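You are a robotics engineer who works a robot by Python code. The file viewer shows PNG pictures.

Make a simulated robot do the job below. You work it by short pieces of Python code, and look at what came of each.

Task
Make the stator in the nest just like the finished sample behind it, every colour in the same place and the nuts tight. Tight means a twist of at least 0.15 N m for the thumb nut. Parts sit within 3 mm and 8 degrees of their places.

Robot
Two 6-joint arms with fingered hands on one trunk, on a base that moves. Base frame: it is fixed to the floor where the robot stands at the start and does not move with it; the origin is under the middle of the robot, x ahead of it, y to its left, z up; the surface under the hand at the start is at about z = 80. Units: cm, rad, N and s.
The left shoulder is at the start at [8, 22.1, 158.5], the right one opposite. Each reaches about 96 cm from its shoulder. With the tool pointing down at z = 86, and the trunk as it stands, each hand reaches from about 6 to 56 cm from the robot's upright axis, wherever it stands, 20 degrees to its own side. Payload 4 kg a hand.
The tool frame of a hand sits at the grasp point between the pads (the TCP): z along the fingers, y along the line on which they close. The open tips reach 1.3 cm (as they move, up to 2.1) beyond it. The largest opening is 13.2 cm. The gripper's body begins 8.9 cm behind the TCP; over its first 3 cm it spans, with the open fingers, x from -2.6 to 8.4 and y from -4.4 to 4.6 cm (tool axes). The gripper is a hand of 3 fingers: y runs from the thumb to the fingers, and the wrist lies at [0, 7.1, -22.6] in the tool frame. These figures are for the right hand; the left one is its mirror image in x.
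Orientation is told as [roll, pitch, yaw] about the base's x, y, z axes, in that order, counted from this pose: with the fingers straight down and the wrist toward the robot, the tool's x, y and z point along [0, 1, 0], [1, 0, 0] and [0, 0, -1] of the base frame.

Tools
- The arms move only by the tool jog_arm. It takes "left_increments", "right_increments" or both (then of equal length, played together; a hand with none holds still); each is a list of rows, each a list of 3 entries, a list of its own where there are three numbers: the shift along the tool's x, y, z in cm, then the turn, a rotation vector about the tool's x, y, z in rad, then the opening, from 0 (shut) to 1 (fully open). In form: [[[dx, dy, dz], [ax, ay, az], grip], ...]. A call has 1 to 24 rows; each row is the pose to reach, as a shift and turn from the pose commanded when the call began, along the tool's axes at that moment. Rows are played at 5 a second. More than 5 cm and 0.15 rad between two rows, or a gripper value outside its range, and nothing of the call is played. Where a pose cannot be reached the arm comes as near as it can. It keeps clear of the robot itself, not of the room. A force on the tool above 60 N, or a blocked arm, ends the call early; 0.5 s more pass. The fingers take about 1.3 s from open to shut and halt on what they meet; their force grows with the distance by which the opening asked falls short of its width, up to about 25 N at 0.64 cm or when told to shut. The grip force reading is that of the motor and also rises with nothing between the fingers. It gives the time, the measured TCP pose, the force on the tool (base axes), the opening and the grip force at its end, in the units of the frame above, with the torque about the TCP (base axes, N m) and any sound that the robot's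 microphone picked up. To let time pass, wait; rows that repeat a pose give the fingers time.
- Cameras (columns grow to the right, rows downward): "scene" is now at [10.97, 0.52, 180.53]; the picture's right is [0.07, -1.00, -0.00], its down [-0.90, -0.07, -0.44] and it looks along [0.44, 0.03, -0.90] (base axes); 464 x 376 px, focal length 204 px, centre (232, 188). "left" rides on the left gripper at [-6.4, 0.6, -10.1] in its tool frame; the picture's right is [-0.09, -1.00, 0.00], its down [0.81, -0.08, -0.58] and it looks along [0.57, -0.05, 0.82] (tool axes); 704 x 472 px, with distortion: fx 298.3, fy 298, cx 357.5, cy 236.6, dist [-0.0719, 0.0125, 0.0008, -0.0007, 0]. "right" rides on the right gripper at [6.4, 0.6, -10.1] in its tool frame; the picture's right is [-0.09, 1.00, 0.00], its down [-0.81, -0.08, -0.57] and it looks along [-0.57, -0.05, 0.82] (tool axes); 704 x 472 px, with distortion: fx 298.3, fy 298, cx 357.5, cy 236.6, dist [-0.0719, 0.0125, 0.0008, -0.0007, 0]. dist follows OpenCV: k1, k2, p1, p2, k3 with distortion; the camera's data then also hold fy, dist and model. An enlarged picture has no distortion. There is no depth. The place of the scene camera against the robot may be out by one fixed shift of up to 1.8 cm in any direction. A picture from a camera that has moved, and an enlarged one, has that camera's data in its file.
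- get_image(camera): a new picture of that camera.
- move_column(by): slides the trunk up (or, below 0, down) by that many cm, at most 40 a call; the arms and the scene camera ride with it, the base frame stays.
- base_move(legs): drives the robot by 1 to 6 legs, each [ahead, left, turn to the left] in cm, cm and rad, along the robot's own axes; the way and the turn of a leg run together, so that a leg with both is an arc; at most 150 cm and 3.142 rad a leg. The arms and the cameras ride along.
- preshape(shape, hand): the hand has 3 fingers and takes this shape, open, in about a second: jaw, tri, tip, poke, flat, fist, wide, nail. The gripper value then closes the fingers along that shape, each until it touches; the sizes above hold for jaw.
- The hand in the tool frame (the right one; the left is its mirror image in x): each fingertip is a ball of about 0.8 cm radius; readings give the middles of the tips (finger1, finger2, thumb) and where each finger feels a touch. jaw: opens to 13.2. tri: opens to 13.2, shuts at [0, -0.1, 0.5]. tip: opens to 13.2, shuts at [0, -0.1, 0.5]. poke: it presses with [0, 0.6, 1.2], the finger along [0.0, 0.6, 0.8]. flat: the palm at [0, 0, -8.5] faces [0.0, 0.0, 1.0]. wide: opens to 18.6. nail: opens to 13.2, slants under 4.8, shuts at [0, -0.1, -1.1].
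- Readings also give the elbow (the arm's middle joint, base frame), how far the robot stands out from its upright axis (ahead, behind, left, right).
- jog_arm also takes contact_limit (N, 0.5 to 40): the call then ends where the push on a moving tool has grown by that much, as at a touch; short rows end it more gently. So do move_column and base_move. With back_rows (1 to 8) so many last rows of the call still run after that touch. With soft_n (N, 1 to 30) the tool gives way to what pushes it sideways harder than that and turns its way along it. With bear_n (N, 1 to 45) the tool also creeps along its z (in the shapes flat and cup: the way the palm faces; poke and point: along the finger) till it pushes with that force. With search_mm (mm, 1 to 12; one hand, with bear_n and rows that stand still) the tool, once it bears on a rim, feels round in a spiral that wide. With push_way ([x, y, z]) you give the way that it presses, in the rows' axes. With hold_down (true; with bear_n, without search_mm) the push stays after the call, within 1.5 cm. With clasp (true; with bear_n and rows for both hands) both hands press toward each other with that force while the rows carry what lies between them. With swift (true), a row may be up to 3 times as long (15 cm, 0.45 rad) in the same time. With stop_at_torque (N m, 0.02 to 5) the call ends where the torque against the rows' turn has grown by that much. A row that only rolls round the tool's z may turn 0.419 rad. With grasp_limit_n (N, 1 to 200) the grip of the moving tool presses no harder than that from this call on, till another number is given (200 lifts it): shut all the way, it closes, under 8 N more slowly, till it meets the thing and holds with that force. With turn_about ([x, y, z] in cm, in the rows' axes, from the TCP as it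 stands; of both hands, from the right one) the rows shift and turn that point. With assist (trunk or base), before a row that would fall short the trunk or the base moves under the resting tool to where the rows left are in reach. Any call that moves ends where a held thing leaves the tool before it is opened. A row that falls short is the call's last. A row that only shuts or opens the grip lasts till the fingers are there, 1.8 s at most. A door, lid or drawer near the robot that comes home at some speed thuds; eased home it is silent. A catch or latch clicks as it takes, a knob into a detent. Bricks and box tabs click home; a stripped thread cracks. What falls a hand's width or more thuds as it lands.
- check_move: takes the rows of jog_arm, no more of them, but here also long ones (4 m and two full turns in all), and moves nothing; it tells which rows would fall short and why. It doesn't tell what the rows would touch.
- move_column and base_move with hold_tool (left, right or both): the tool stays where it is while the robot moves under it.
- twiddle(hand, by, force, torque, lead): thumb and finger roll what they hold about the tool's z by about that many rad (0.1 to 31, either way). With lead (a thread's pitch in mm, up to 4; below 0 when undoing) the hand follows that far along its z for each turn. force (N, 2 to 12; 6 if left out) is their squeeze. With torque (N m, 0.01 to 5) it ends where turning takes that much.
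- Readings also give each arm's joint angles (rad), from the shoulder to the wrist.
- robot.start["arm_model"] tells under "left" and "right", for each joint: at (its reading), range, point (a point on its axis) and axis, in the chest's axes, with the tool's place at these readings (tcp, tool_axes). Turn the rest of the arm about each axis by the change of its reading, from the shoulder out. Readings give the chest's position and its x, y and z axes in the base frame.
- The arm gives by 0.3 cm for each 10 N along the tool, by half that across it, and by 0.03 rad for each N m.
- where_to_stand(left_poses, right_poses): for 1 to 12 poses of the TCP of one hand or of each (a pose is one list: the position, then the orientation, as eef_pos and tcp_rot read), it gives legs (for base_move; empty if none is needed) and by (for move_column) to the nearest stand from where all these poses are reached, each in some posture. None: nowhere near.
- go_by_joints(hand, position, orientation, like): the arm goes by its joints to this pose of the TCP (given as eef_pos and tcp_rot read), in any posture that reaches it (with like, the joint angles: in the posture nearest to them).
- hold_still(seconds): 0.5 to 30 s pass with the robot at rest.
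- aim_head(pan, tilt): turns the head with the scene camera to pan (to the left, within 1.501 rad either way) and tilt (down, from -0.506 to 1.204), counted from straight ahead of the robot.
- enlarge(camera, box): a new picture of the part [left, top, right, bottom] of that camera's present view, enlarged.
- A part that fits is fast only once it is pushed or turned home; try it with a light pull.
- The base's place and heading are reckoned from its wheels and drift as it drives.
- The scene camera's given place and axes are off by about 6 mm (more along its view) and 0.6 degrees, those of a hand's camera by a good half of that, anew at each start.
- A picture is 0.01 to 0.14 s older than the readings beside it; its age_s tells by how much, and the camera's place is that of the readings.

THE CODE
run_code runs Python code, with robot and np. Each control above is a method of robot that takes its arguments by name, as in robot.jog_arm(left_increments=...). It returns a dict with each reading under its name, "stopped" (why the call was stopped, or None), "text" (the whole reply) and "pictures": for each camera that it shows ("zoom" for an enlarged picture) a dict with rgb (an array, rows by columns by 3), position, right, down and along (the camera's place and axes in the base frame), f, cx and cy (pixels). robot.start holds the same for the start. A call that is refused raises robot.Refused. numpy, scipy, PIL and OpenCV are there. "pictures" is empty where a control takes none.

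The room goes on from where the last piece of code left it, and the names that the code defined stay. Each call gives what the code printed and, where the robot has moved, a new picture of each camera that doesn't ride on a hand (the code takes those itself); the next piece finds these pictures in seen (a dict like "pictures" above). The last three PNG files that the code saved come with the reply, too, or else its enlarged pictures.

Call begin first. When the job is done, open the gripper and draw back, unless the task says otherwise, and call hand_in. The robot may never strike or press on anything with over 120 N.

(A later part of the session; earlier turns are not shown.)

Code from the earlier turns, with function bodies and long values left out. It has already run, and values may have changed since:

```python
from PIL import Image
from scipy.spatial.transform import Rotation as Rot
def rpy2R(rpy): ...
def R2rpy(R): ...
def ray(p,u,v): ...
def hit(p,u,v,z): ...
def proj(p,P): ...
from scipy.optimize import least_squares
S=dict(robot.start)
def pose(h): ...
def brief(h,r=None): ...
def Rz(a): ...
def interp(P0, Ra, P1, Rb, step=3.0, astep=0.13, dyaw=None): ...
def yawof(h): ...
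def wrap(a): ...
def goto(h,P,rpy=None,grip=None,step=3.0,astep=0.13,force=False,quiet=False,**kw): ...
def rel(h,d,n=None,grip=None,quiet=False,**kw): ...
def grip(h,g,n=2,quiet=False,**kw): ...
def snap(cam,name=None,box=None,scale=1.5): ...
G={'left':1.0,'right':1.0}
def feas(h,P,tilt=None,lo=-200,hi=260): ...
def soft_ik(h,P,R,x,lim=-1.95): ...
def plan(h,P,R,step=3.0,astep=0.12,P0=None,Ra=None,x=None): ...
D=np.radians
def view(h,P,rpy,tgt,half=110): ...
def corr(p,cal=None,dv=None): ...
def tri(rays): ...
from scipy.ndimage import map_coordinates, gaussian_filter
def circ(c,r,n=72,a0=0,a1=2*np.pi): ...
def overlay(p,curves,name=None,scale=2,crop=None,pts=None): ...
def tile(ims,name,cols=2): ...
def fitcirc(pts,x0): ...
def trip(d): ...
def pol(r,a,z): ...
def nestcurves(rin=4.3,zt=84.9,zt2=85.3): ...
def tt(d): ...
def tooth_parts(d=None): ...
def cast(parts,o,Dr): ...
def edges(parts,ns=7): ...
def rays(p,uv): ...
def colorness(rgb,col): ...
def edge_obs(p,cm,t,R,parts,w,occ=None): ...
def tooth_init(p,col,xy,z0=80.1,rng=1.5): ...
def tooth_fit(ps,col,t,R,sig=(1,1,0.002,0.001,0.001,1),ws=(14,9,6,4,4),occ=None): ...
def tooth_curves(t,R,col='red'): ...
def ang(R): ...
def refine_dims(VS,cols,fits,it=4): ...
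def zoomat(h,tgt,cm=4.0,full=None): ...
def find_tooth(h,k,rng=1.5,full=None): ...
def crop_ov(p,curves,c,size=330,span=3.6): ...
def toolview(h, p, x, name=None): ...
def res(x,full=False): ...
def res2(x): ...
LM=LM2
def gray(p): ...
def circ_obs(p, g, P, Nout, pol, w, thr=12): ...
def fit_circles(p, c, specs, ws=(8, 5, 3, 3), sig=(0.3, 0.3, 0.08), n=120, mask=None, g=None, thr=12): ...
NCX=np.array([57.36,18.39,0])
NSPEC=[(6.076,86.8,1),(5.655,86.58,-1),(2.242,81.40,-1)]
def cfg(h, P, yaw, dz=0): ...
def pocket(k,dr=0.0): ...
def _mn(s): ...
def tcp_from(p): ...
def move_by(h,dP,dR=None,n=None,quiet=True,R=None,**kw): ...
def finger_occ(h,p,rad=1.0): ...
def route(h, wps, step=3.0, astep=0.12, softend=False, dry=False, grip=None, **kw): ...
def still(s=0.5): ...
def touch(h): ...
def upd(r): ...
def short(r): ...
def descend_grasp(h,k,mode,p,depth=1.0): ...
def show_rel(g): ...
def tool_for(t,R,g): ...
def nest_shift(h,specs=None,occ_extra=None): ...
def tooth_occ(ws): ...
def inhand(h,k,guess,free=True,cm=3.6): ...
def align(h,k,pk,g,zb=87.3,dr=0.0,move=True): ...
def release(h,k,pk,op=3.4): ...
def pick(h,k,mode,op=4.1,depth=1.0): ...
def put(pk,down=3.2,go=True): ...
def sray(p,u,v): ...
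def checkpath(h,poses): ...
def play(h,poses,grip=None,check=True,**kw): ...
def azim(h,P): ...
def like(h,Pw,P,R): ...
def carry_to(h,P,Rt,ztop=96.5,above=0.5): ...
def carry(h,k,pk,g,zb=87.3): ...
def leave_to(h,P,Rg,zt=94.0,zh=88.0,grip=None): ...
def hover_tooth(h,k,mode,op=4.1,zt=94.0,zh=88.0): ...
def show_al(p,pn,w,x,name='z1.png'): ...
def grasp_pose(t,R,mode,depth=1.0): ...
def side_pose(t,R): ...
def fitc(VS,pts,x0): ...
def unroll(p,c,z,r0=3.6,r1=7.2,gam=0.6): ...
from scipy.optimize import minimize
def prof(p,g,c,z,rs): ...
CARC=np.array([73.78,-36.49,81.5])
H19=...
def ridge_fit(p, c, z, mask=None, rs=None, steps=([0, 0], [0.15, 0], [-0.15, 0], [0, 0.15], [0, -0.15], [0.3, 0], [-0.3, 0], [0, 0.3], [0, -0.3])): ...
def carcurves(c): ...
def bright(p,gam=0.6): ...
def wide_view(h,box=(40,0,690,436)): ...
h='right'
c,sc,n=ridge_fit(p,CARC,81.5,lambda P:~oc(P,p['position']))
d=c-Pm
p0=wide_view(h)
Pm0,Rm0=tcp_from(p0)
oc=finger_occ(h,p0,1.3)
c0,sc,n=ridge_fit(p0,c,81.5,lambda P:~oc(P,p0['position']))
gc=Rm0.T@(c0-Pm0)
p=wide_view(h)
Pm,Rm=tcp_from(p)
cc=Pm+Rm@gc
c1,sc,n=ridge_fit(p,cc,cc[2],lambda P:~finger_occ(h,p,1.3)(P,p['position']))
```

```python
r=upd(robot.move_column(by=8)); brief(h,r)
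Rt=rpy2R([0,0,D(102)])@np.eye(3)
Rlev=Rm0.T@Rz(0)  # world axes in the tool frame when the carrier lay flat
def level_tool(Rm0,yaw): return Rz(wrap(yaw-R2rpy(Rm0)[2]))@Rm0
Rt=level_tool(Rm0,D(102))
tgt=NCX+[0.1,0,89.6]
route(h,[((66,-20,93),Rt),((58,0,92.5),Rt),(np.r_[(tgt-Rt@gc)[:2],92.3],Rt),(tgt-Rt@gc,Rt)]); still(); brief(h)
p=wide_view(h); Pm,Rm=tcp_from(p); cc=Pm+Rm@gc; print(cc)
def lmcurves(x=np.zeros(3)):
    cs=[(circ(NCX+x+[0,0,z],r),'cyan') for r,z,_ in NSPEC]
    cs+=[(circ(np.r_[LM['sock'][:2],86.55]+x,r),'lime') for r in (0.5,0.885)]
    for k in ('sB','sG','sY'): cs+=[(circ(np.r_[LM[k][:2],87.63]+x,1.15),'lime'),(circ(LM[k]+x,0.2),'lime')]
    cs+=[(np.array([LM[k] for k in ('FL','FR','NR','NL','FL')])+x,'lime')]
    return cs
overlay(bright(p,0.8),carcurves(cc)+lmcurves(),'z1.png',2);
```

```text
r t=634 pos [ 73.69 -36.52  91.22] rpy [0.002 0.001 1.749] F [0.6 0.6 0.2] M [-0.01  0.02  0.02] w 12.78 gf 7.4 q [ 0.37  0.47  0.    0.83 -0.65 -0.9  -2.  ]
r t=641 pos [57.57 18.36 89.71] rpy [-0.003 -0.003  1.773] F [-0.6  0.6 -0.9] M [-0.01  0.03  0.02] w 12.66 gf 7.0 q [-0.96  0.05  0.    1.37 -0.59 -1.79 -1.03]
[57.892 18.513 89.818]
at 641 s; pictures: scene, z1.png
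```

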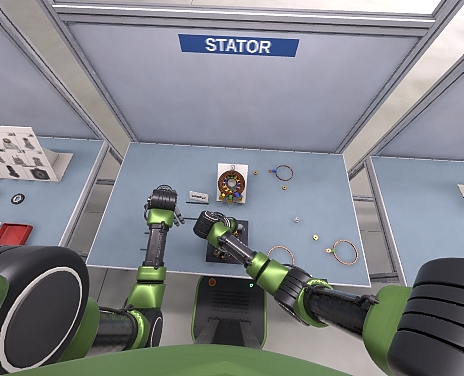

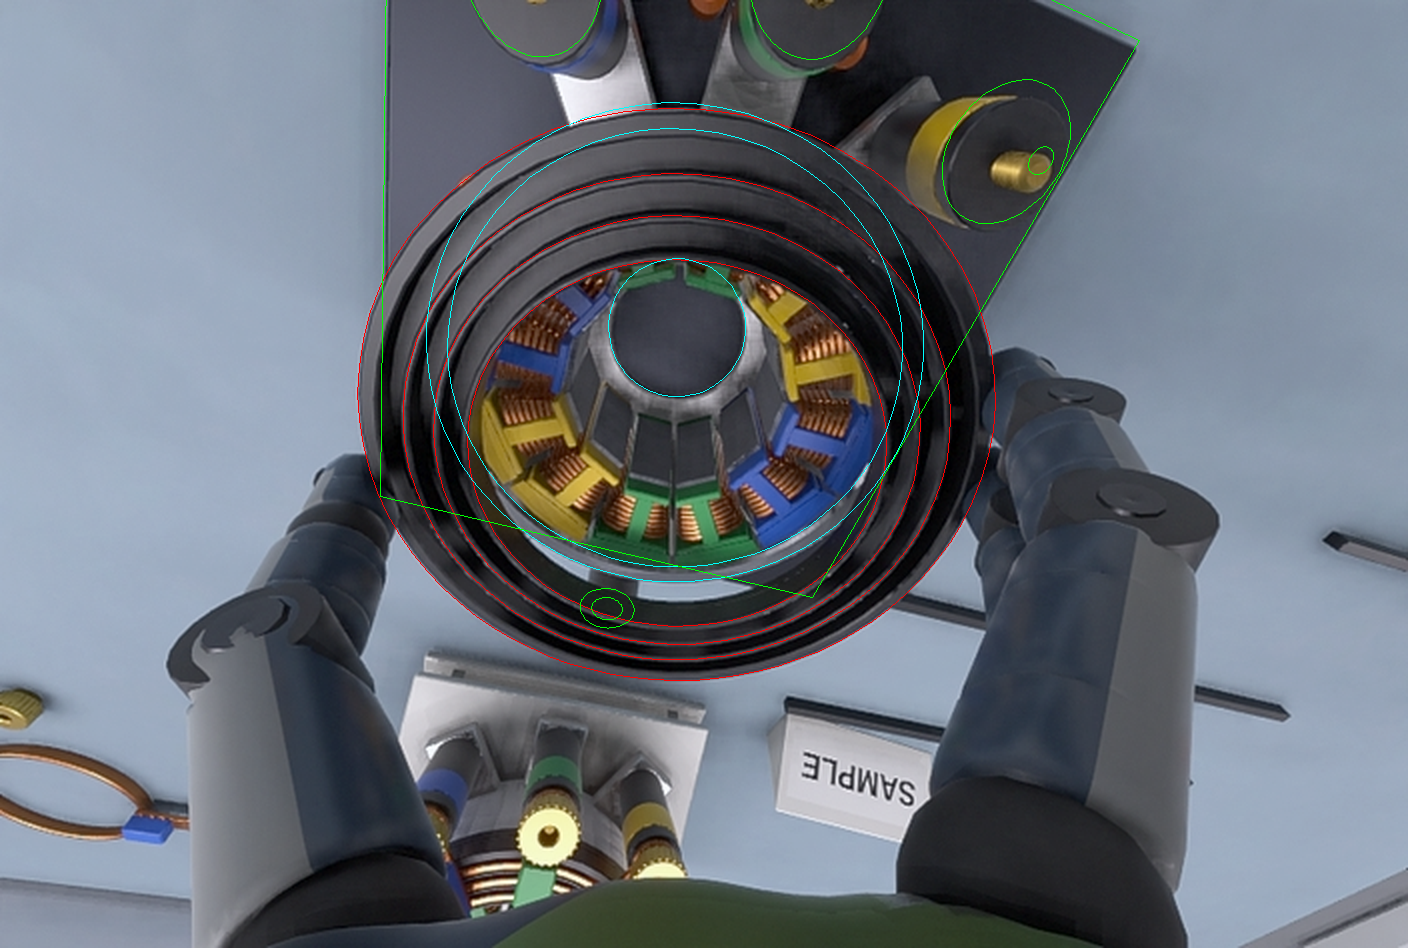

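```python
print(hit(p,1040/2,171/2,LM['sY'][2])-LM['sY'])
def hole_shift(p):
    o=p['position']; dirn=NCX[:2]-o[:2]; dirn/=np.linalg.norm(dirn)
    return fit_circles(p,NCX,[NSPEC[2]],ws=(6,4,3),sig=(.3,.3,.001),mask=lambda P:((P[:,:2]-NCX[:2])@dirn)>-0.9)
pz=zoomat(h,NCX+[0,0,81.4],4.0); x,inf=hole_shift(pz); print(x,inf)
d=NCX+x-cc; d[2]=-0.8; print(d)
move_by(h,d,n=4,contact_limit=3); still()
p=wide_view(h); Pm,Rm=tcp_from(p); cc=Pm+Rm@gc; c1,sc,n=ridge_fit(p,cc,cc[2],lambda P:~finger_occ(h,p,1.3)(P,p['position']),steps=([0,0],))
pz=zoomat(h,NCX+[0,0,81.4],4.0); x,inf=hole_shift(pz); print(cc,c1,NCX+x,inf, Rot.from_matrix(Rm@Rm0.T).as_rotvec())
overlay(bright(p,0.8),carcurves(cc)+lmcurves(x),'z1.png',2,(250,0,1200,750));
```

```text
[0.144 0.05  0.   ]
[ 0.061  0.052 -0.   ] {'n': 76, 'med': 0.74, 'inl': 42}
[-0.471 -0.072 -0.8  ]
[57.305 18.332 89.066] [57.325 18.319 89.066] [57.34  18.311  0.   ] {'n': 75, 'med': 0.63, 'inl': 46} [ 0.006 -0.003  0.024]
at 643 s; pictures: scene, z1.png
```

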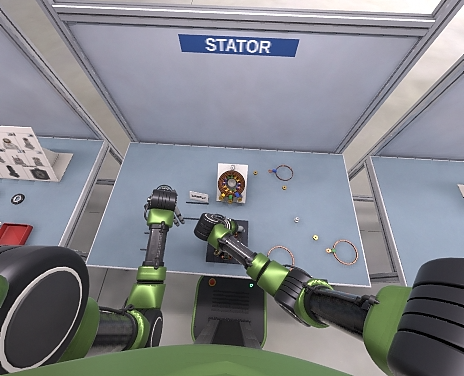

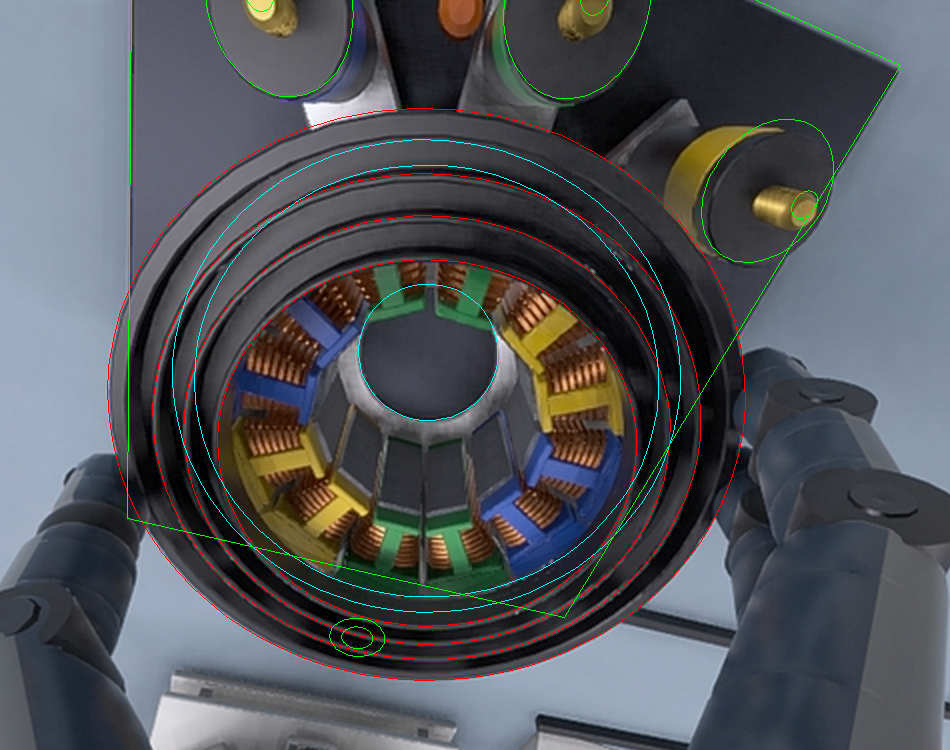

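```python
move_by(h,[0.06,0,0],n=1)
r=move_by(h,[0,0,-1.8],n=18,contact_limit=3,quiet=False); still(1.0); print(S[h+'_mean force'],S[h+'_moment'],touch(h))
p=wide_view(h); Pm,Rm=tcp_from(p); cc=Pm+Rm@gc; c1,sc,n=ridge_fit(p,cc,cc[2],lambda P:~finger_occ(h,p,1.3)(P,p['position']),steps=([0,0],))
pz=zoomat(h,NCX+[0,0,81.4],4.0); x,inf=hole_shift(pz); print(cc,c1,NCX+x,inf)
overlay(bright(p,0.8),carcurves(cc)+lmcurves(x),'z1.png',2,(250,0,1200,750));
```

```text
r t=647 pos [57.35 18.32 87.53] rpy [-0.001  0.002  1.773] F [ 0.1 -1.3  0.9] M [-0.08 -0.01 -0.02] w 12.64 gf 6.9 q [-0.96  0.06  0.    1.29 -0.58 -1.74 -0.99] STOP: stopped in row 18 (right hand): the force on the tool changed by as much as was asked; the commanded pose now lies on the row's line, as far along as the tool got
[0.43, -0.76, 1.06] [-0.11, -0.01, -0.03] [[0.94, 6.49, 0.07], [-1.0, 6.54, 0.12], [-0.02, -6.46, -0.22]]
[57.391 18.423 87.688] [57.436 18.426 87.688] [57.381 18.449 -0.   ] {'n': 75, 'med': 0.73, 'inl': 42}
at 648 s; pictures: scene, z1.png
```

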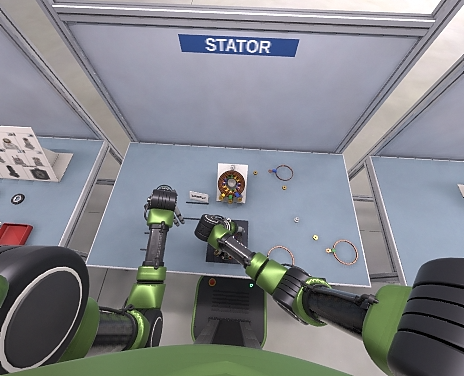

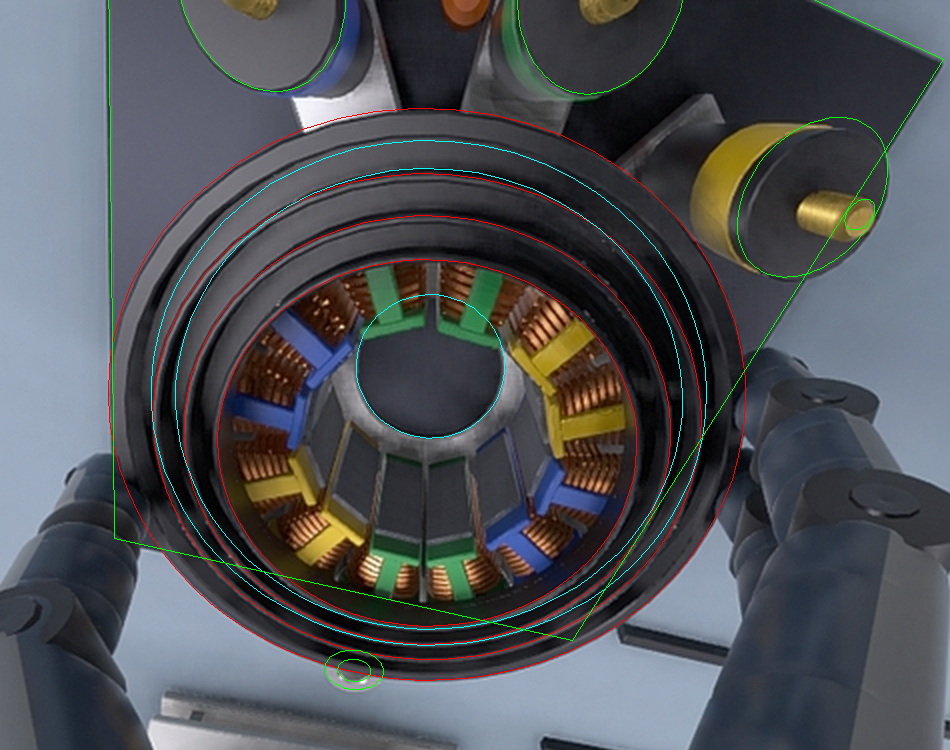

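```python
grip(h,14.6/18.6,n=3,quiet=True); move_by(h,[0,0,6]); still()
p=zoomat(h,NCX+[0,0,87],9); c1,sc,n=ridge_fit(p,NCX,87.65); x,inf=hole_shift(p); print(c1,NCX+x,sc)
im1=overlay(bright(p,0.8),carcurves(c1)+lmcurves(x)[2:],None,1)
route('left',[((62,38,92),D(-180)),((58,34,86),rpy2R([0,0,D(-190)]))]); still(); brief('left')
pl=zoomat('left',NCX+[0,0,86],9)
im2=overlay(bright(pl,0.7),[(circ(NCX+[0,0,87.65],6.52),'red'),(circ(NCX+[0,0,86.15],6.52),'lime')],None,1).rotate(180)
tile([im1,im2],'z1.png')
```

```text
[57.382 18.484 87.65 ] [57.358 18.469  0.   ] -4.6
l t=654 pos [57.97 33.88 85.94] rpy [-0.001 -0.001  2.97 ] F [ 0.3  0.1 -0.4] M [0.   0.01 0.  ] w 13.18 gf 0.0 q [-0.23 -0.51  0.    1.73 -0.31 -0.56 -2.68]
at 654 s; pictures: scene, z1.png
```

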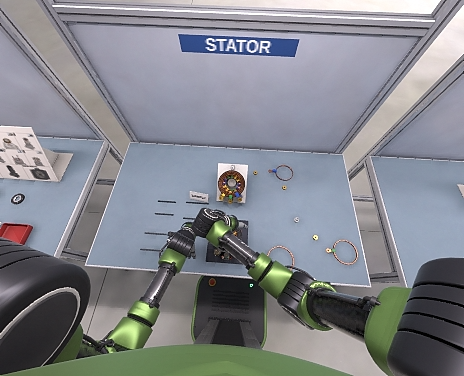

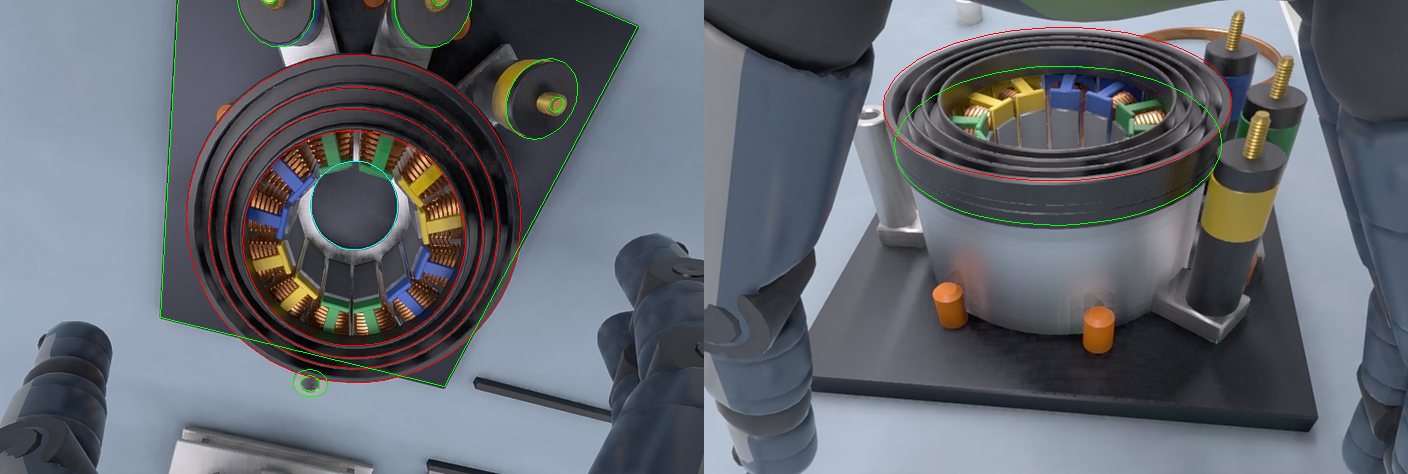

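```python
route('left',[((60,38,93),None),((68,42,96),D(-170))])
route('right',[(pose('right')[0]+[0,0,1],None),((55,0,94),D(120))])
r=upd(robot.preshape(shape='jaw',hand='right')); G['right']=1.0
RY=np.array([45.3,-4.6,80.5]); BY=np.array([46.5,2.0,81.2])
yv=[];yz=[]
for P,yaw in (((47,-2,90),170),((49,1,88),100),((47,3,88),-120)):
    try: route('right',[(P,D(yaw))])
    except RuntimeError as e: print(e); continue
    still(); yv.append(zoomat('right',RY+[0.2,1.5,0],8.5)); yz.append(zoomat('right',BY+[0,0.6,0],2.6)); brief('right')
tile([Image.fromarray(z['rgb']) for pair in zip(yv,yz) for z in pair],'z1.png')
```

```text
Traceback (most recent call last):
  File "code73", line 1, in <module>
    route('left',[((60,38,93),None),((68,42,96),D(-170))])
    ~~~~~^^^^^^^^^^^^^^^^^^^^^^^^^^^^^^^^^^^^^^^^^^^^^^^^^
RuntimeError: route not feasible -0.17 [ 0.15 -0.35  1.93 -0.18 -0.91 -2.87]
at 654 s; pictures: none, as the robot has not moved
```

```python
route('left',[((59,36,91),D(-172)),((68,42,96),D(-155))])
route('right',[(pose('right')[0]+[0,0,1],None),((55,0,94),D(120))])
r=upd(robot.preshape(shape='jaw',hand='right')); G['right']=1.0
RY=np.array([45.3,-4.6,80.5]); BY=np.array([46.5,2.0,81.2])
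yv=[];yz=[]
for P,yaw in (((47,-2,90),160),((49,1,88),100),((47,1,89),-120)):
    try: route('right',[(P,D(yaw))])
    except RuntimeError as e: print(e); continue
    still(); yv.append(zoomat('right',RY+[0.2,1.5,0],8.5)); yz.append(zoomat('right',BY+[0,0.6,0],2.6)); brief('right')
tile([Image.fromarray(z['rgb']) for pair in zip(yv,yz) for z in pair],'z1.png')
```

```text
r t=662 pos [46.95 -2.05 89.78] rpy [-0.003  0.004  2.796] F [ 0.6 -0.2  0. ] M [ 0.03 -0.01 -0.01] w 13.18 gf 0.0 q [-0.36 -0.64  0.    1.91 -0.51 -0.71 -2.33]
r t=665 pos [49.03  0.95 87.98] rpy [0.004 0.005 1.746] F [ 0.2 -0.4 -1. ] M [0.01 0.   0.  ] w 13.18 gf 0.0 q [-0.65 -0.38  0.    1.72 -0.67 -1.57 -1.21]
r t=673 pos [46.93  1.   89.08] rpy [-0.006  0.001 -2.096] F [-0.6  0.9 -0.7] M [0.   0.01 0.01] w 13.18 gf 0.0 q [ 0.02 -0.54  0.    1.84  0.73 -1.17  1.63]
at 673 s; pictures: scene, z1.png
```

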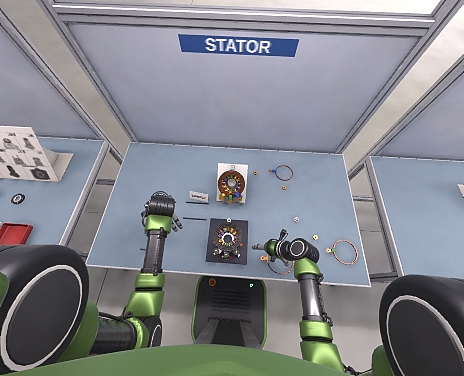

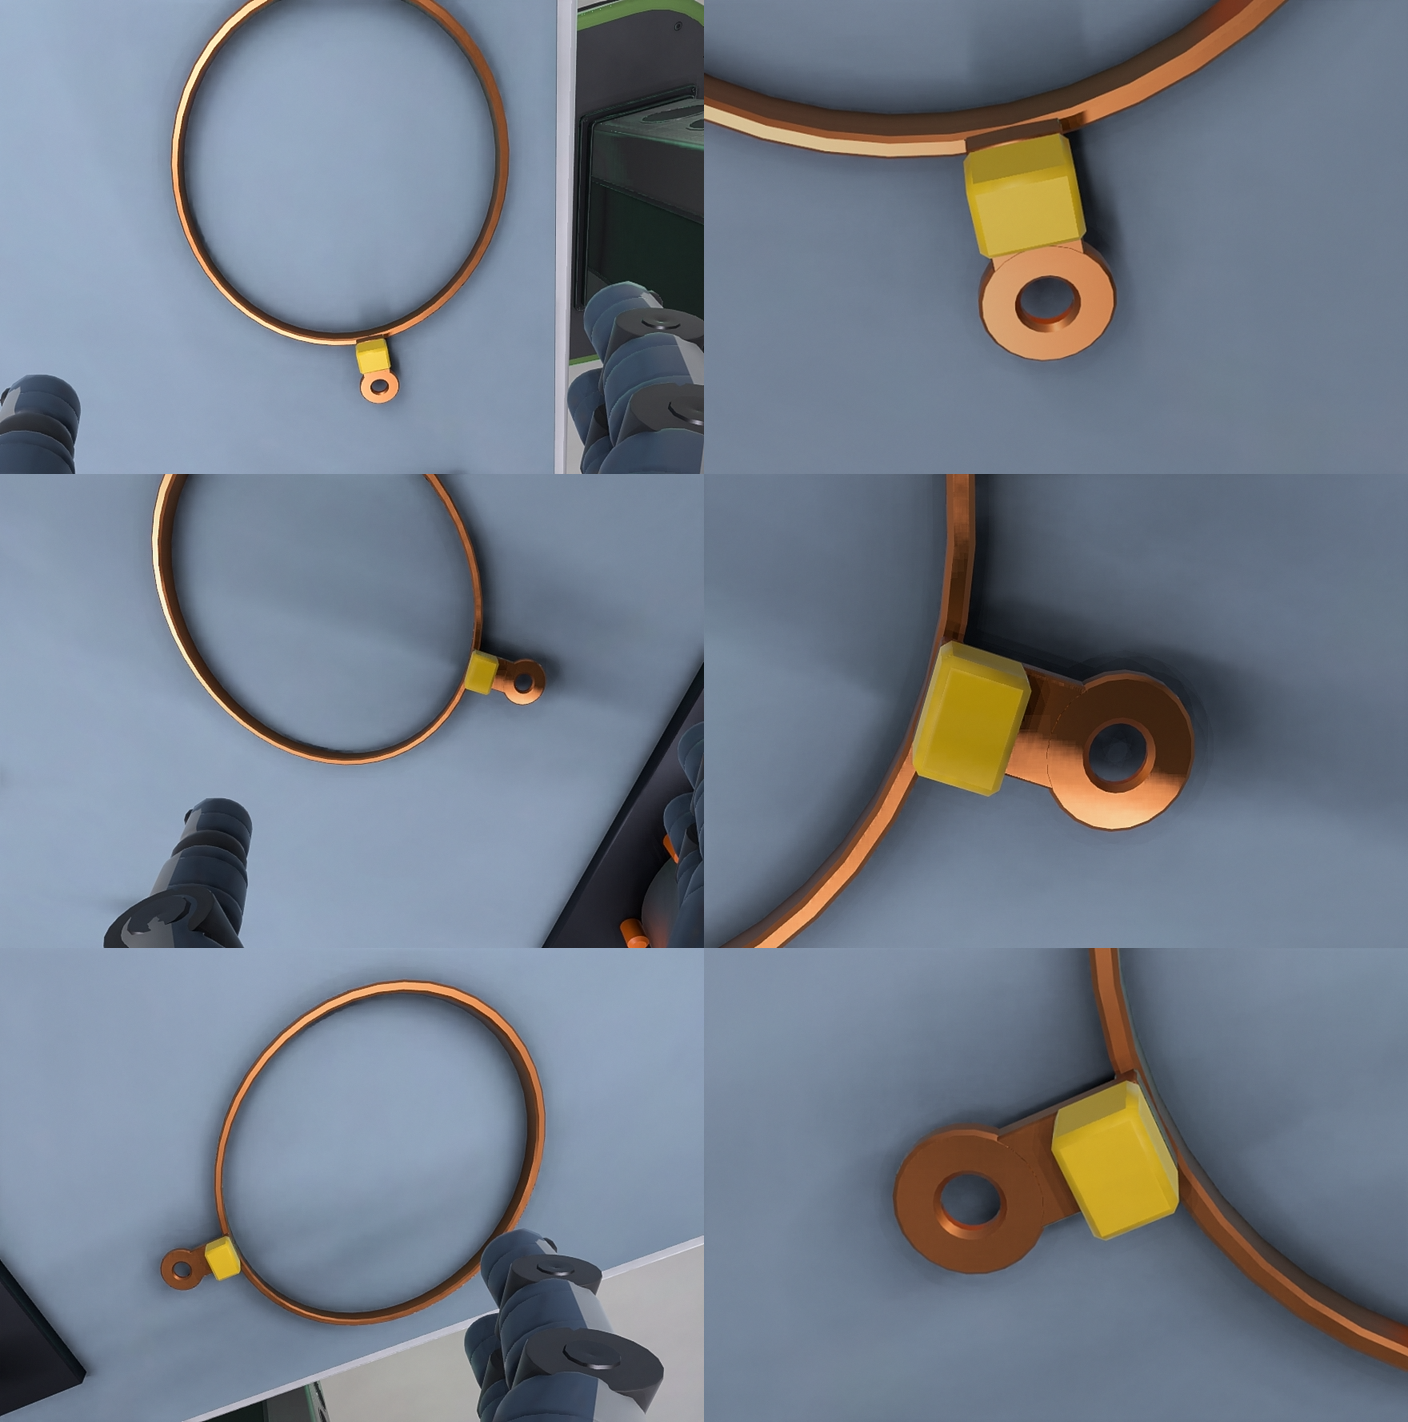

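```python
lo,sd=fitc(yz,{0:[(276,300),(410,297),(343,359),(342,245)],1:[(343,274),(488,276),(424,198),(406,355)],2:[(190,250),(339,255),(261,181),(266,324)]},[46.6,3,81,1]); print('lug',lo,sd)
print('hole',fitc(yz,{0:[(312,301),(377,303),(343,275),(345,331)],1:[(379,282),(451,282),(417,244),(412,319)],2:[(230,256),(303,256),(265,222),(267,292)]},[46.6,3,81,.5]))
print('bore',fitc(yz,{0:[(319,297),(371,297)],1:[(386,279),(444,279)],2:[(238,250),(297,250)]},[46.6,3,81,.5]))
rg_,sd=fitc(yv,{0:[(178,170),(503,160),(340,341)],1:[(157,71),(350,286),(478,126)],2:[(405,37),(219,242),(355,372),(541,162)]},[45.3,-4.6,80.6,6]); print('ring',rg_,sd)
eu=lo[:2]-rg_[:2]; print(np.linalg.norm(eu),np.degrees(np.arctan2(eu[1],eu[0]))); eu/=np.linalg.norm(eu); ev=np.array([-eu[1],eu[0]])
for n,d in {'il':[(1073,168),(940,668),(1176,1203)],'ir':[(972,186),(912,765),(1135,1110)],'ol':[(1082,233),(1020,690),(1100,1237)],'or':[(984,252),(990,790),(1060,1143)]}.items():
    P=tri([ray(yz[i],u-704,v-474*i) for i,(u,v) in enumerate(d)]); print(n,round((P[:2]-rg_[:2])@eu,2),round((P[:2]-rg_[:2])@ev,2),round(P[2],2))
for uv in [(100,130),(100,148),(100,126),(100,103)]:
    print([round(np.hypot(*(hit(yz[0],*uv,z)[:2]-rg_[:2])),2) for z in (80,rg_[2])])
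tile([unroll(p,rg_,rg_[2],4.8,7.0,1) for p in yv],'z1.png',1)
```

```text
lug [46.9    3.526 81.042  0.873] 0.05411898108222802
hole (array([46.889,  3.504, 81.12 ,  0.427]), np.float64(0.05072728311034853))
bore (array([46.943,  3.499, 81.097,  0.353]), np.float64(0.035245204844759605))
ring [45.204 -4.541 80.599  5.961] 0.04299603029158693
8.243652965432753 78.12295951858418
il 5.86 0.55 82.18
ir 5.87 -0.57 82.06
ol 6.76 0.56 82.15
or 6.76 -0.59 82.08
[np.float64(6.18), np.float64(5.91)]
[np.float64(6.43), np.float64(6.15)]
[np.float64(6.13), np.float64(5.85)]
[np.float64(5.82), np.float64(5.55)]
at 673 s; pictures: z1.png
```

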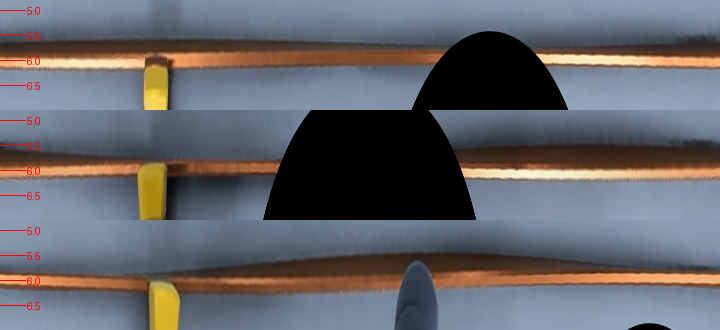

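```python
H20='''
RM={'y':5.965,'g':5.365,'b':4.765}; RH=8.22; LZ0,LZ1=0.70,1.05
def copper(rgb):
    im=gaussian_filter(np.asarray(rgb,float),(0.6,0.6,0)); return np.clip(((im[...,0]-im[...,2])/(im.sum(2)+40)+0.04)/0.2,0,1)
def ring_samples(col):
    # cross sections: 4 corner points each, tangent, and which sides count
    S_=[]; r=RM[col]
    for a in np.radians(np.arange(12,349,3.0)):
        n=np.array([np.cos(a),np.sin(a),0]); cs=[n*(r+dr)+[0,0,z] for dr,z in ((-.15,.04),(-.15,.64),(-.11,.68),(.11,.68),(.15,.64),(.15,.04))]
        S_+=[(cs,n,1.0,0),(cs,-n,1.0,0)]
    for a in np.radians(np.arange(-125,126,8.0)):
        n=np.array([np.cos(a),np.sin(a),0]); S_.append(([n*0.885+[RH,0,z] for z in (LZ0+.03,)*3+(LZ1-.03,)*3],n,1.0,1))
    return np.array([s[0] for s in S_]),np.array([s[1] for s in S_]),np.array([s[3] for s in S_])
def ring_fit(ps,col,t,R,sig=(1,1,.01,.002,.002,1),ws=(12,7,4,3),occs=None,piv=(6.3,0,1.7)):
    Cs,N,kind=ring_samples(col); cms=[copper(p['rgb']) for p in ps]; x=np.zeros(6); c=np.array(piv,float); sig=np.array(sig,float)
    def po(x): R2=Rot.from_rotvec(x[3:]).as_matrix()@R; return t+x[:3]+R@c-R2@c,R2
    for w in ws:
        t2,R2=po(x); ob=[]
        for j,(p,cm) in enumerate(zip(ps,cms)):
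            W=Cs@R2.T+t2; uvs=proj(p,W.reshape(-1,3)).reshape(len(W),-1,2); m=W.mean(1); u0=proj(p,m)
            tv=proj(p,m+0.01*np.cross([0,0,1],N)@R2.T)-u0; n=np.c_[-tv[:,1],tv[:,0]]; n/=np.linalg.norm(n,axis=1)[:,None]
            n*=np.sign(((proj(p,m+0.01*N@R2.T)-u0)*n).sum(1))[:,None]
            k=(uvs*n[:,None]).sum(2).argmax(1); ar=np.arange(len(k)); uv=uvs[ar,k]; Pl=Cs[ar,k]
            ok=(uv[:,0]>w)&(uv[:,0]<cm.shape[1]-w)&(uv[:,1]>w)&(uv[:,1]<cm.shape[0]-w)
            if occs is not None and occs[j] is not None: ok&=~occs[j](W[ar,k],p['position'])
            s=np.arange(-w-1.5,w+1.51,0.5); sm=uv[:,None,:]+s[None,:,None]*n[:,None,:]
            v=map_coordinates(cm,[sm[...,1]-0.5,sm[...,0]-0.5],order=1,mode='nearest'); g=v[:,:-6]-v[:,6:]; ss=s[3:-3]
            kk=(g*(1-0.35*np.abs(ss)/w)).argmax(1); gm=g[ar,kk]; wg=np.clip(g-0.6*gm[:,None],0,None)*(np.abs(ss[None]-ss[kk][:,None])<2.5); off=(wg*ss).sum(1)/(wg.sum(1)+1e-9)
            ok&=gm>0.25; ob.append((Pl[ok],(uv+off[:,None]*n)[ok],n[ok],kind[ok]))
        def f(x,raw=False):
            t2,R2=po(x); r=np.concatenate([((proj(p,o[0]@R2.T+t2)-o[1])*o[2]).sum(1) for p,o in zip(ps,ob) if len(o[0])])
            if raw: return r
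            fs=max(1.0,w/4); return np.r_[np.sign(r)*fs*np.sqrt(np.log1p((r/fs)**2))*0.5,x/sig]
        x=least_squares(f,x).x
    r=f(x,True); return (*po(x),dict(n=len(r),lug=int(sum(o[3].sum() for o in ob)),med=round(float(np.median(np.abs(r))),2),inl=int((np.abs(r)<1.5).sum())))
BU1=6.86
def ring_curves(col,t,R,c='red'):
    r=RM[col]; cs=[circ([0,0,.68],r+.13),circ([0,0,.68],r-.13),circ([RH,0,LZ1],.87),circ([RH,0,LZ1],.42)]
    u0=r-0.15; cs.append(np.array([[u0,-.65,2.1],[BU1,-.65,2.1],[BU1,.65,2.1],[u0,.65,2.1],[u0,-.65,2.1]]))
    return [(a@R.T+t,c) for a in cs]
def tilt(R): return np.round(Rot.from_matrix(Rz(np.arctan2(R[1,0],R[0,0])).T@R).as_rotvec()[:2],3)
'''
open('helpers.py','a').write(H20); exec(H20)
RP={}
for a,b in zip(yv,yz): t,R,inf=ring_fit([a,b],'y',np.r_[rg_[:2],80.0],Rz(D(78.1))); print(t,ang(R),inf)
RP['y']=(t,R)
def ring_grasp(col,t,R,zc=1.85):
    uc=((RM[col]-0.15-0.75)+(BU1+0.45))/2+0.0
    return t+R@[uc,0,zc+0.5], rpy2R([0,0,D(ang(R))])
P,Rg=ring_grasp('y',*RP['y'])
route(h,[((50,-3,93),None),((50,-3,93),D(100)),(P+[0,0,2.5],Rg)],grip=1.7/13.2); still(); brief(h)
pa=wide_view(h,(0,0,704,472)); pb=zoomat(h,t+R@[7,0,1],2.8); oc=finger_occ(h,pa)
t,R,inf=ring_fit([pa,pb],'y',t,R,occs=[oc,oc]); print(t,ang(R),inf); RP['y']=(t,R)
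tile([overlay(q,ring_curves('y',t,R),None,1) for q in (pa,pb)],'z1.png')
```

```text
[45.23  -4.538 80.023] 78.17920620562425 {'n': 288, 'lug': 64, 'med': 0.52, 'inl': 256}
[45.222 -4.563 80.01 ] 78.08201355493716 {'n': 255, 'lug': 64, 'med': 0.44, 'inl': 252}
[45.205 -4.429 80.056] 78.42754000354839 {'n': 314, 'lug': 64, 'med': 0.52, 'inl': 265}
r t=682 pos [46.51  1.71 84.9 ] rpy [-0.006  0.005  1.369] F [0.2 0.1 0.1] M [0.02 0.01 0.01] w 1.88 gf 0.1 q [-0.68 -0.34  0.    1.59 -0.53 -1.72 -0.83]
[45.186 -4.48  80.028] 77.98811102542439 {'n': 220, 'lug': 20, 'med': 0.41, 'inl': 211}
at 682 s; pictures: scene, z1.png
```

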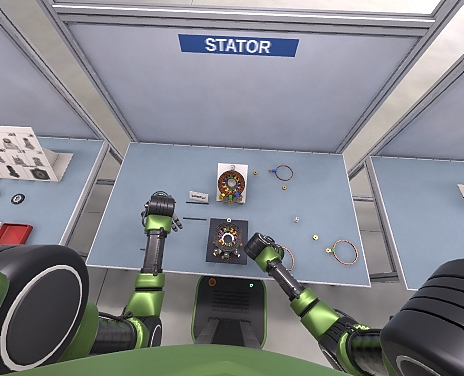

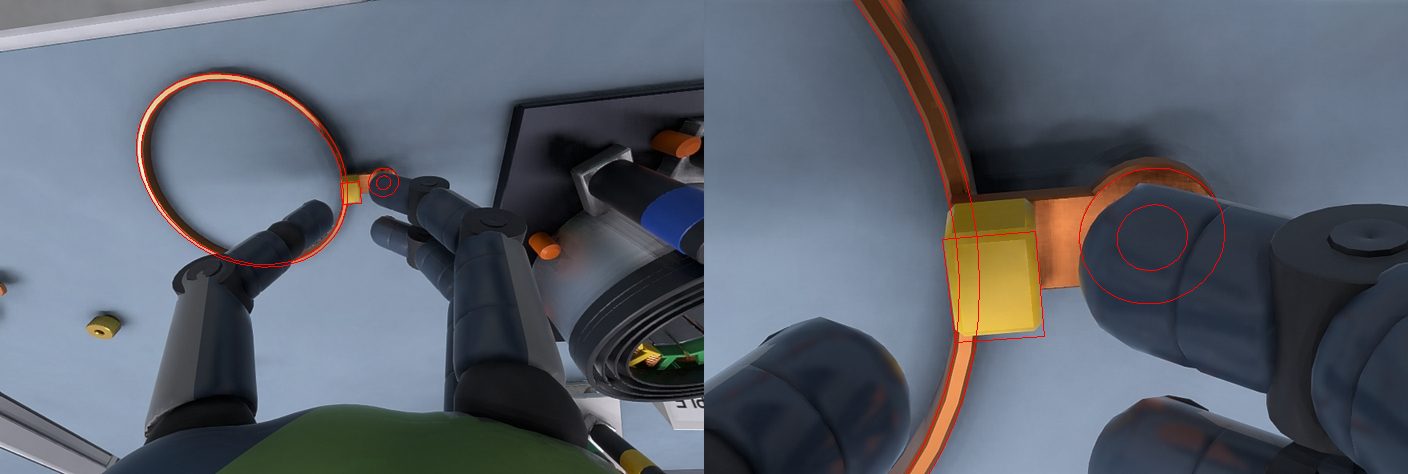

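```python
P,Rg=ring_grasp('y',*RP['y']); Pm,Rm=tcp_from(pa); d=P-Pm
move_by(h,[d[0],d[1],-1.0],Rg@Rm.T); still()
pa=wide_view(h,(0,0,704,472)); pb=zoomat(h,t+R@[7,0,1],2.8); oc=finger_occ(h,pa); t,R,inf=ring_fit([pa,pb],'y',t,R,occs=[oc,oc])
P,Rg=ring_grasp('y',t,R); Pm,Rm=tcp_from(pa); d=P-Pm; print(d)
r=move_by(h,d,n=8,contact_limit=2,quiet=False); still(); print(touch(h))
pa=wide_view(h,(0,0,704,472)); pb=zoomat(h,t+R@[7,0,1],2.8); oc=finger_occ(h,pa); t,R,inf=ring_fit([pa,pb],'y',t,R,occs=[oc,oc])
Pm,Rm=tcp_from(pa); print('block centre in tool',Rm.T@(t+R@[6.33,0,2.1]-Pm),S[h+'_fingertips'])
tile([overlay(q,ring_curves('y',t,R),None,1) for q in (pa,pb)],'z1.png')
```

```text
[ 0.044 -0.051 -1.58 ]
r t=686 pos [46.4   1.45 82.66] rpy [ 0.004 -0.006  1.363] F [-1.1 -0.5 -0.2] M [ 0.03 -0.03  0.  ] w 1.87 gf 0.0 q [-0.66 -0.32  0.    1.5  -0.52 -1.66 -0.82] STOP: stopped in row 8 (right hand): the force on the tool changed by as much as was asked; the commanded pose now lies on the row's line, as far along as the tool got
None
block centre in tool [0.042 0.255 0.449] [[1.21, 1.75, 0.48], [-1.16, 1.59, 0.52], [-0.08, -1.82, 0.46]]
at 687 s; pictures: scene, z1.png
```

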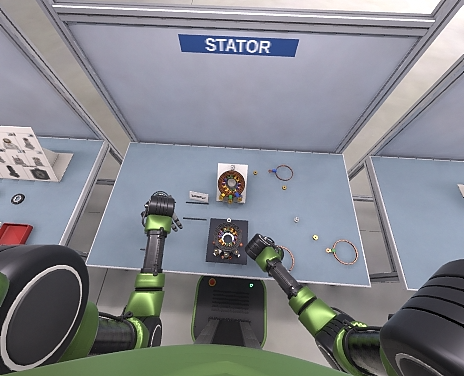

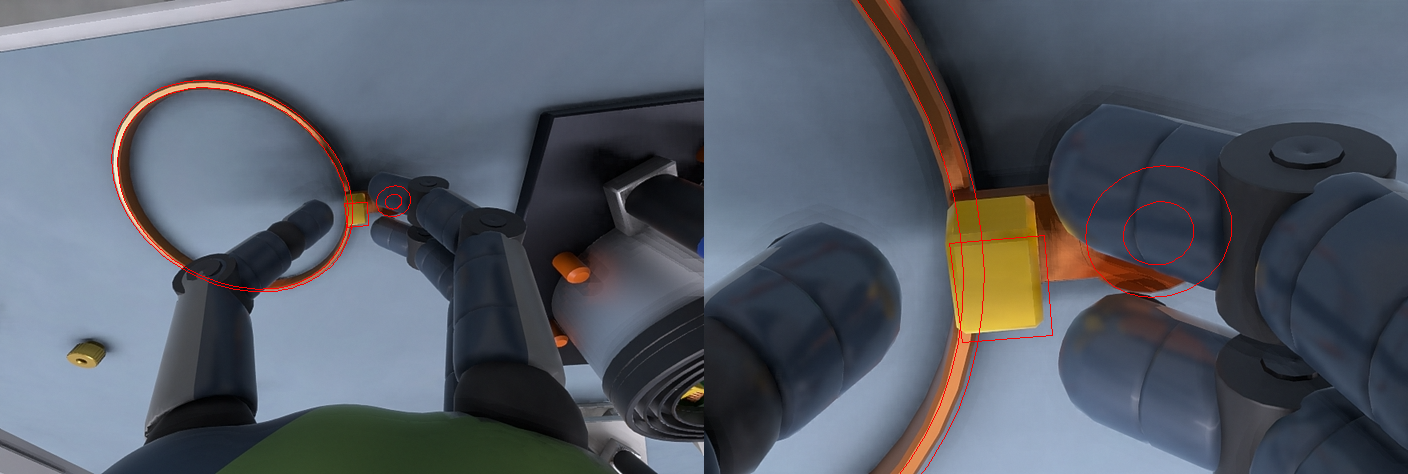

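```python
H21='''
def block_parts(col):
    u0=RM[col]-0.15; u1=6.83; w=0.64; e=0.09
    pl=[(u0+e,-w),(u1-e,-w),(u1,-w+e),(u1,w-e),(u1-e,w),(u0+e,w),(u0,w-e),(u0,-w+e)]
    top=[(u0+e,-w+e),(u1-e,-w+e),(u1-e,w-e),(u0+e,w-e)]
    return [(pl,1.12,1.98,1),(top,1.98,2.07,1)]
def colorness2(rgb,col):
    if col!='y': return colorness(rgb,col)
    im=gaussian_filter(np.asarray(rgb,float),(0.7,0.7,0)); return np.clip(((im[...,1]-im[...,2])/(im.sum(2)+30)-0.04)/0.2,0,1)
def ring_fit2(ps,col,t,R,sig=(1,1,.01,.002,.002,1),ws=(12,7,4,3),occs=None,piv=(6.3,0,1.7),rocc=None):
    Cs,N,kind=ring_samples(col); cms=[copper(p['rgb']) for p in ps]; bms=[colorness2(p['rgb'],col) for p in ps]; x=np.zeros(6); c=np.array(piv,float); sig=np.array(sig,float)
    parts=block_parts(col); BP,_=edges(parts)
    def po(x): R2=Rot.from_rotvec(x[3:]).as_matrix()@R; return t+x[:3]+R@c-R2@c,R2
    for w in ws:
        t2,R2=po(x); ob=[]
        for j,(p,cm) in enumerate(zip(ps,cms)):
            W=Cs@R2.T+t2; uvs=proj(p,W.reshape(-1,3)).reshape(len(W),-1,2); m=W.mean(1); u0=proj(p,m)
            tv=proj(p,m+0.01*np.cross([0,0,1],N)@R2.T)-u0; n=np.c_[-tv[:,1],tv[:,0]]; n/=np.linalg.norm(n,axis=1)[:,None]
            n*=np.sign(((proj(p,m+0.01*N@R2.T)-u0)*n).sum(1))[:,None]
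            k=(uvs*n[:,None]).sum(2).argmax(1); ar=np.arange(len(k)); uv=uvs[ar,k]; Pl=Cs[ar,k]
            ok=(uv[:,0]>w)&(uv[:,0]<cm.shape[1]-w)&(uv[:,1]>w)&(uv[:,1]<cm.shape[0]-w)
            oc=None if occs is None else occs[j]
            if oc is not None: ok&=~oc(W[ar,k],p['position'])
            s=np.arange(-w-1.5,w+1.51,0.5); sm=uv[:,None,:]+s[None,:,None]*n[:,None,:]
            v=map_coordinates(cm,[sm[...,1]-0.5,sm[...,0]-0.5],order=1,mode='nearest'); g=v[:,:-6]-v[:,6:]; ss=s[3:-3]
            kk=(g*(1-0.35*np.abs(ss)/w)).argmax(1); gm=g[ar,kk]; wg=np.clip(g-0.6*gm[:,None],0,None)*(np.abs(ss[None]-ss[kk][:,None])<2.5); off=(wg*ss).sum(1)/(wg.sum(1)+1e-9)
            ok&=gm>0.25; ob.append((p,Pl[ok],(uv+off[:,None]*n)[ok],n[ok],kind[ok]))
            if p['f']>600:
                o=edge_obs(p,bms[j],t2,R2,parts,w+2,oc); ob.append((p,BP[o[0]],o[1],o[2],np.full(len(o[0]),2)))
        def f(x,raw=False):
            t2,R2=po(x); r=np.concatenate([((proj(o[0],o[1]@R2.T+t2)-o[2])*o[3]).sum(1) for o in ob if len(o[1])])
            if raw: return r
            fs=max(1.0,w/4); return np.r_[np.sign(r)*fs*np.sqrt(np.log1p((r/fs)**2))*0.5,x/sig]
        x=least_squares(f,x).x
    r=f(x,True); kd=np.concatenate([o[4] for o in ob])
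    return (*po(x),dict(n=[int((kd==i).sum()) for i in range(3)],med=[round(float(np.median(np.abs(r[kd==i]))),2) if (kd==i).any() else None for i in range(3)]))
def ring_look(h,col,t,R,sig=(1,1,.01,.002,.002,1),name=None,ws=(12,7,4,3),g=None):
    pa=wide_view(h,(0,0,640,430))
    Pm,Rm=tcp_from(pa)
    if g is not None: t,R=Pm+Rm@g[0],Rm@g[1]
    pb=zoomat(h,t+R@[6.3,0,1.3],2.8); oc=finger_occ(h,pa)
    t,R,inf=ring_fit2([pa,pb],col,t,R,sig,ws,[oc,oc]); g=(Rm.T@(t-Pm),Rm.T@R)
    print(' ring',np.round(t,2),round(ang(R),1),'tilt',tilt(R),'block in tool',np.round(g[0]+g[1]@[6.33,0,2.07],2),inf)
    if name: tile([overlay(q,ring_curves(col,t,R),None,1) for q in (pa,pb)],name)
    return (t,R),g,pa,pb
'''
open('helpers.py','a').write(H21); exec(H21)
r=move_by(h,[0,0,-0.35],n=5,contact_limit=3,quiet=False); still(); print(touch(h),S[h+'_mean force'])
w,g,pa,pb=ring_look(h,'y',*RP['y'],name='z1.png')
```

```text
r t=688 pos [46.39  1.44 82.62] rpy [ 0.004 -0.006  1.363] F [-0.7  0.4  0.8] M [ 0.01 -0.03  0.01] w 1.88 gf 0.0 q [-0.66 -0.32  0.    1.5  -0.52 -1.65 -0.82] STOP: stopped in row 5 (right hand): the force on the tool changed by as much as was asked; the commanded pose now lies on the row's line, as far along as the tool got
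[[0.74, 1.43, 1.39], None, None] [0.32, -0.74, 0.99]
 ring [45.36 -4.6  80.06] 78.1 tilt [0.001 0.006] block in tool [-0.05  0.2   0.65] {'n': [222, 0, 57], 'med': [0.74, None, 0.48]}
at 688 s; pictures: scene, z1.png
```

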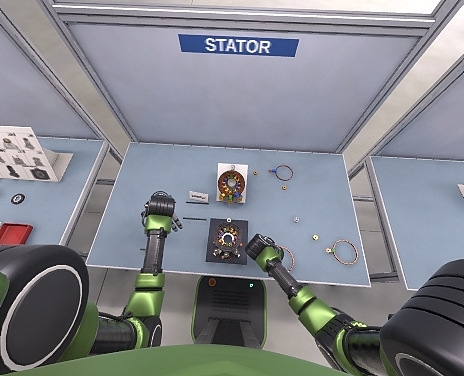

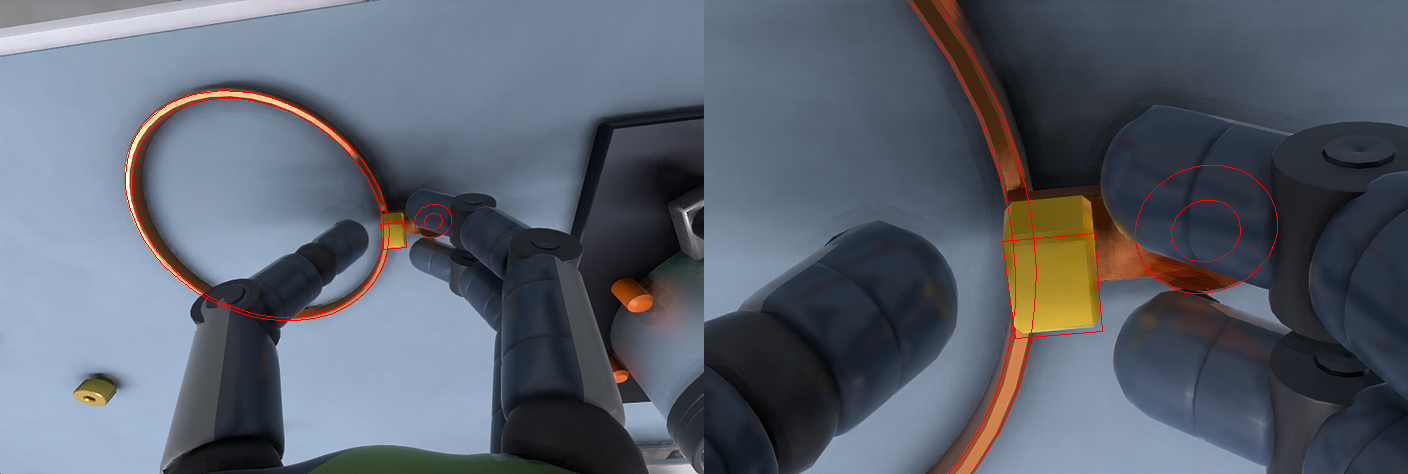

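```python
move_by(h,[0,0,5]); RP['y']=w; t,R=w
psi=D(ang(R)-47)
print([round(cfg(h,np.r_[t[:2],z],psi)[0],2) for z in (81.3,85,88)],cfg(h,np.r_[t[:2],81.3],psi)[1])
grip(h,1.0,quiet=True)
route(h,[(np.r_[t[:2],87],psi),(np.r_[t[:2],84],psi)]); still(); brief(h)
w,g,pa,pb=ring_look(h,'y',t,R,name='z1.png'); RP['y']=w; print(g[0],S[h+'_fingertips'])
```

```text
[np.float64(0.23), np.float64(0.13), np.float64(0.05)] [-0.22  -0.254  1.404 -0.328 -1.772 -0.477]
r t=694 pos [45.35 -4.42 83.88] rpy [-0.006  0.002  0.541] F [0.7 0.  0.5] M [0.01 0.   0.  ] w 13.11 gf 0.1 q [-0.24 -0.3   0.    1.53 -0.33 -1.85 -0.48]
 ring [45.31 -4.53 80.03] 78.5 tilt [0.002 0.002] block in tool [4.7  3.97 1.69] {'n': [266, 64, 85], 'med': [0.44, 0.54, 0.56]}
[ 0.052 -0.31   3.798] [[1.17, 7.37, 0.43], [-1.24, 7.46, 0.48], [0.0, -7.54, 0.5]]
at 694 s; pictures: scene, z1.png
```

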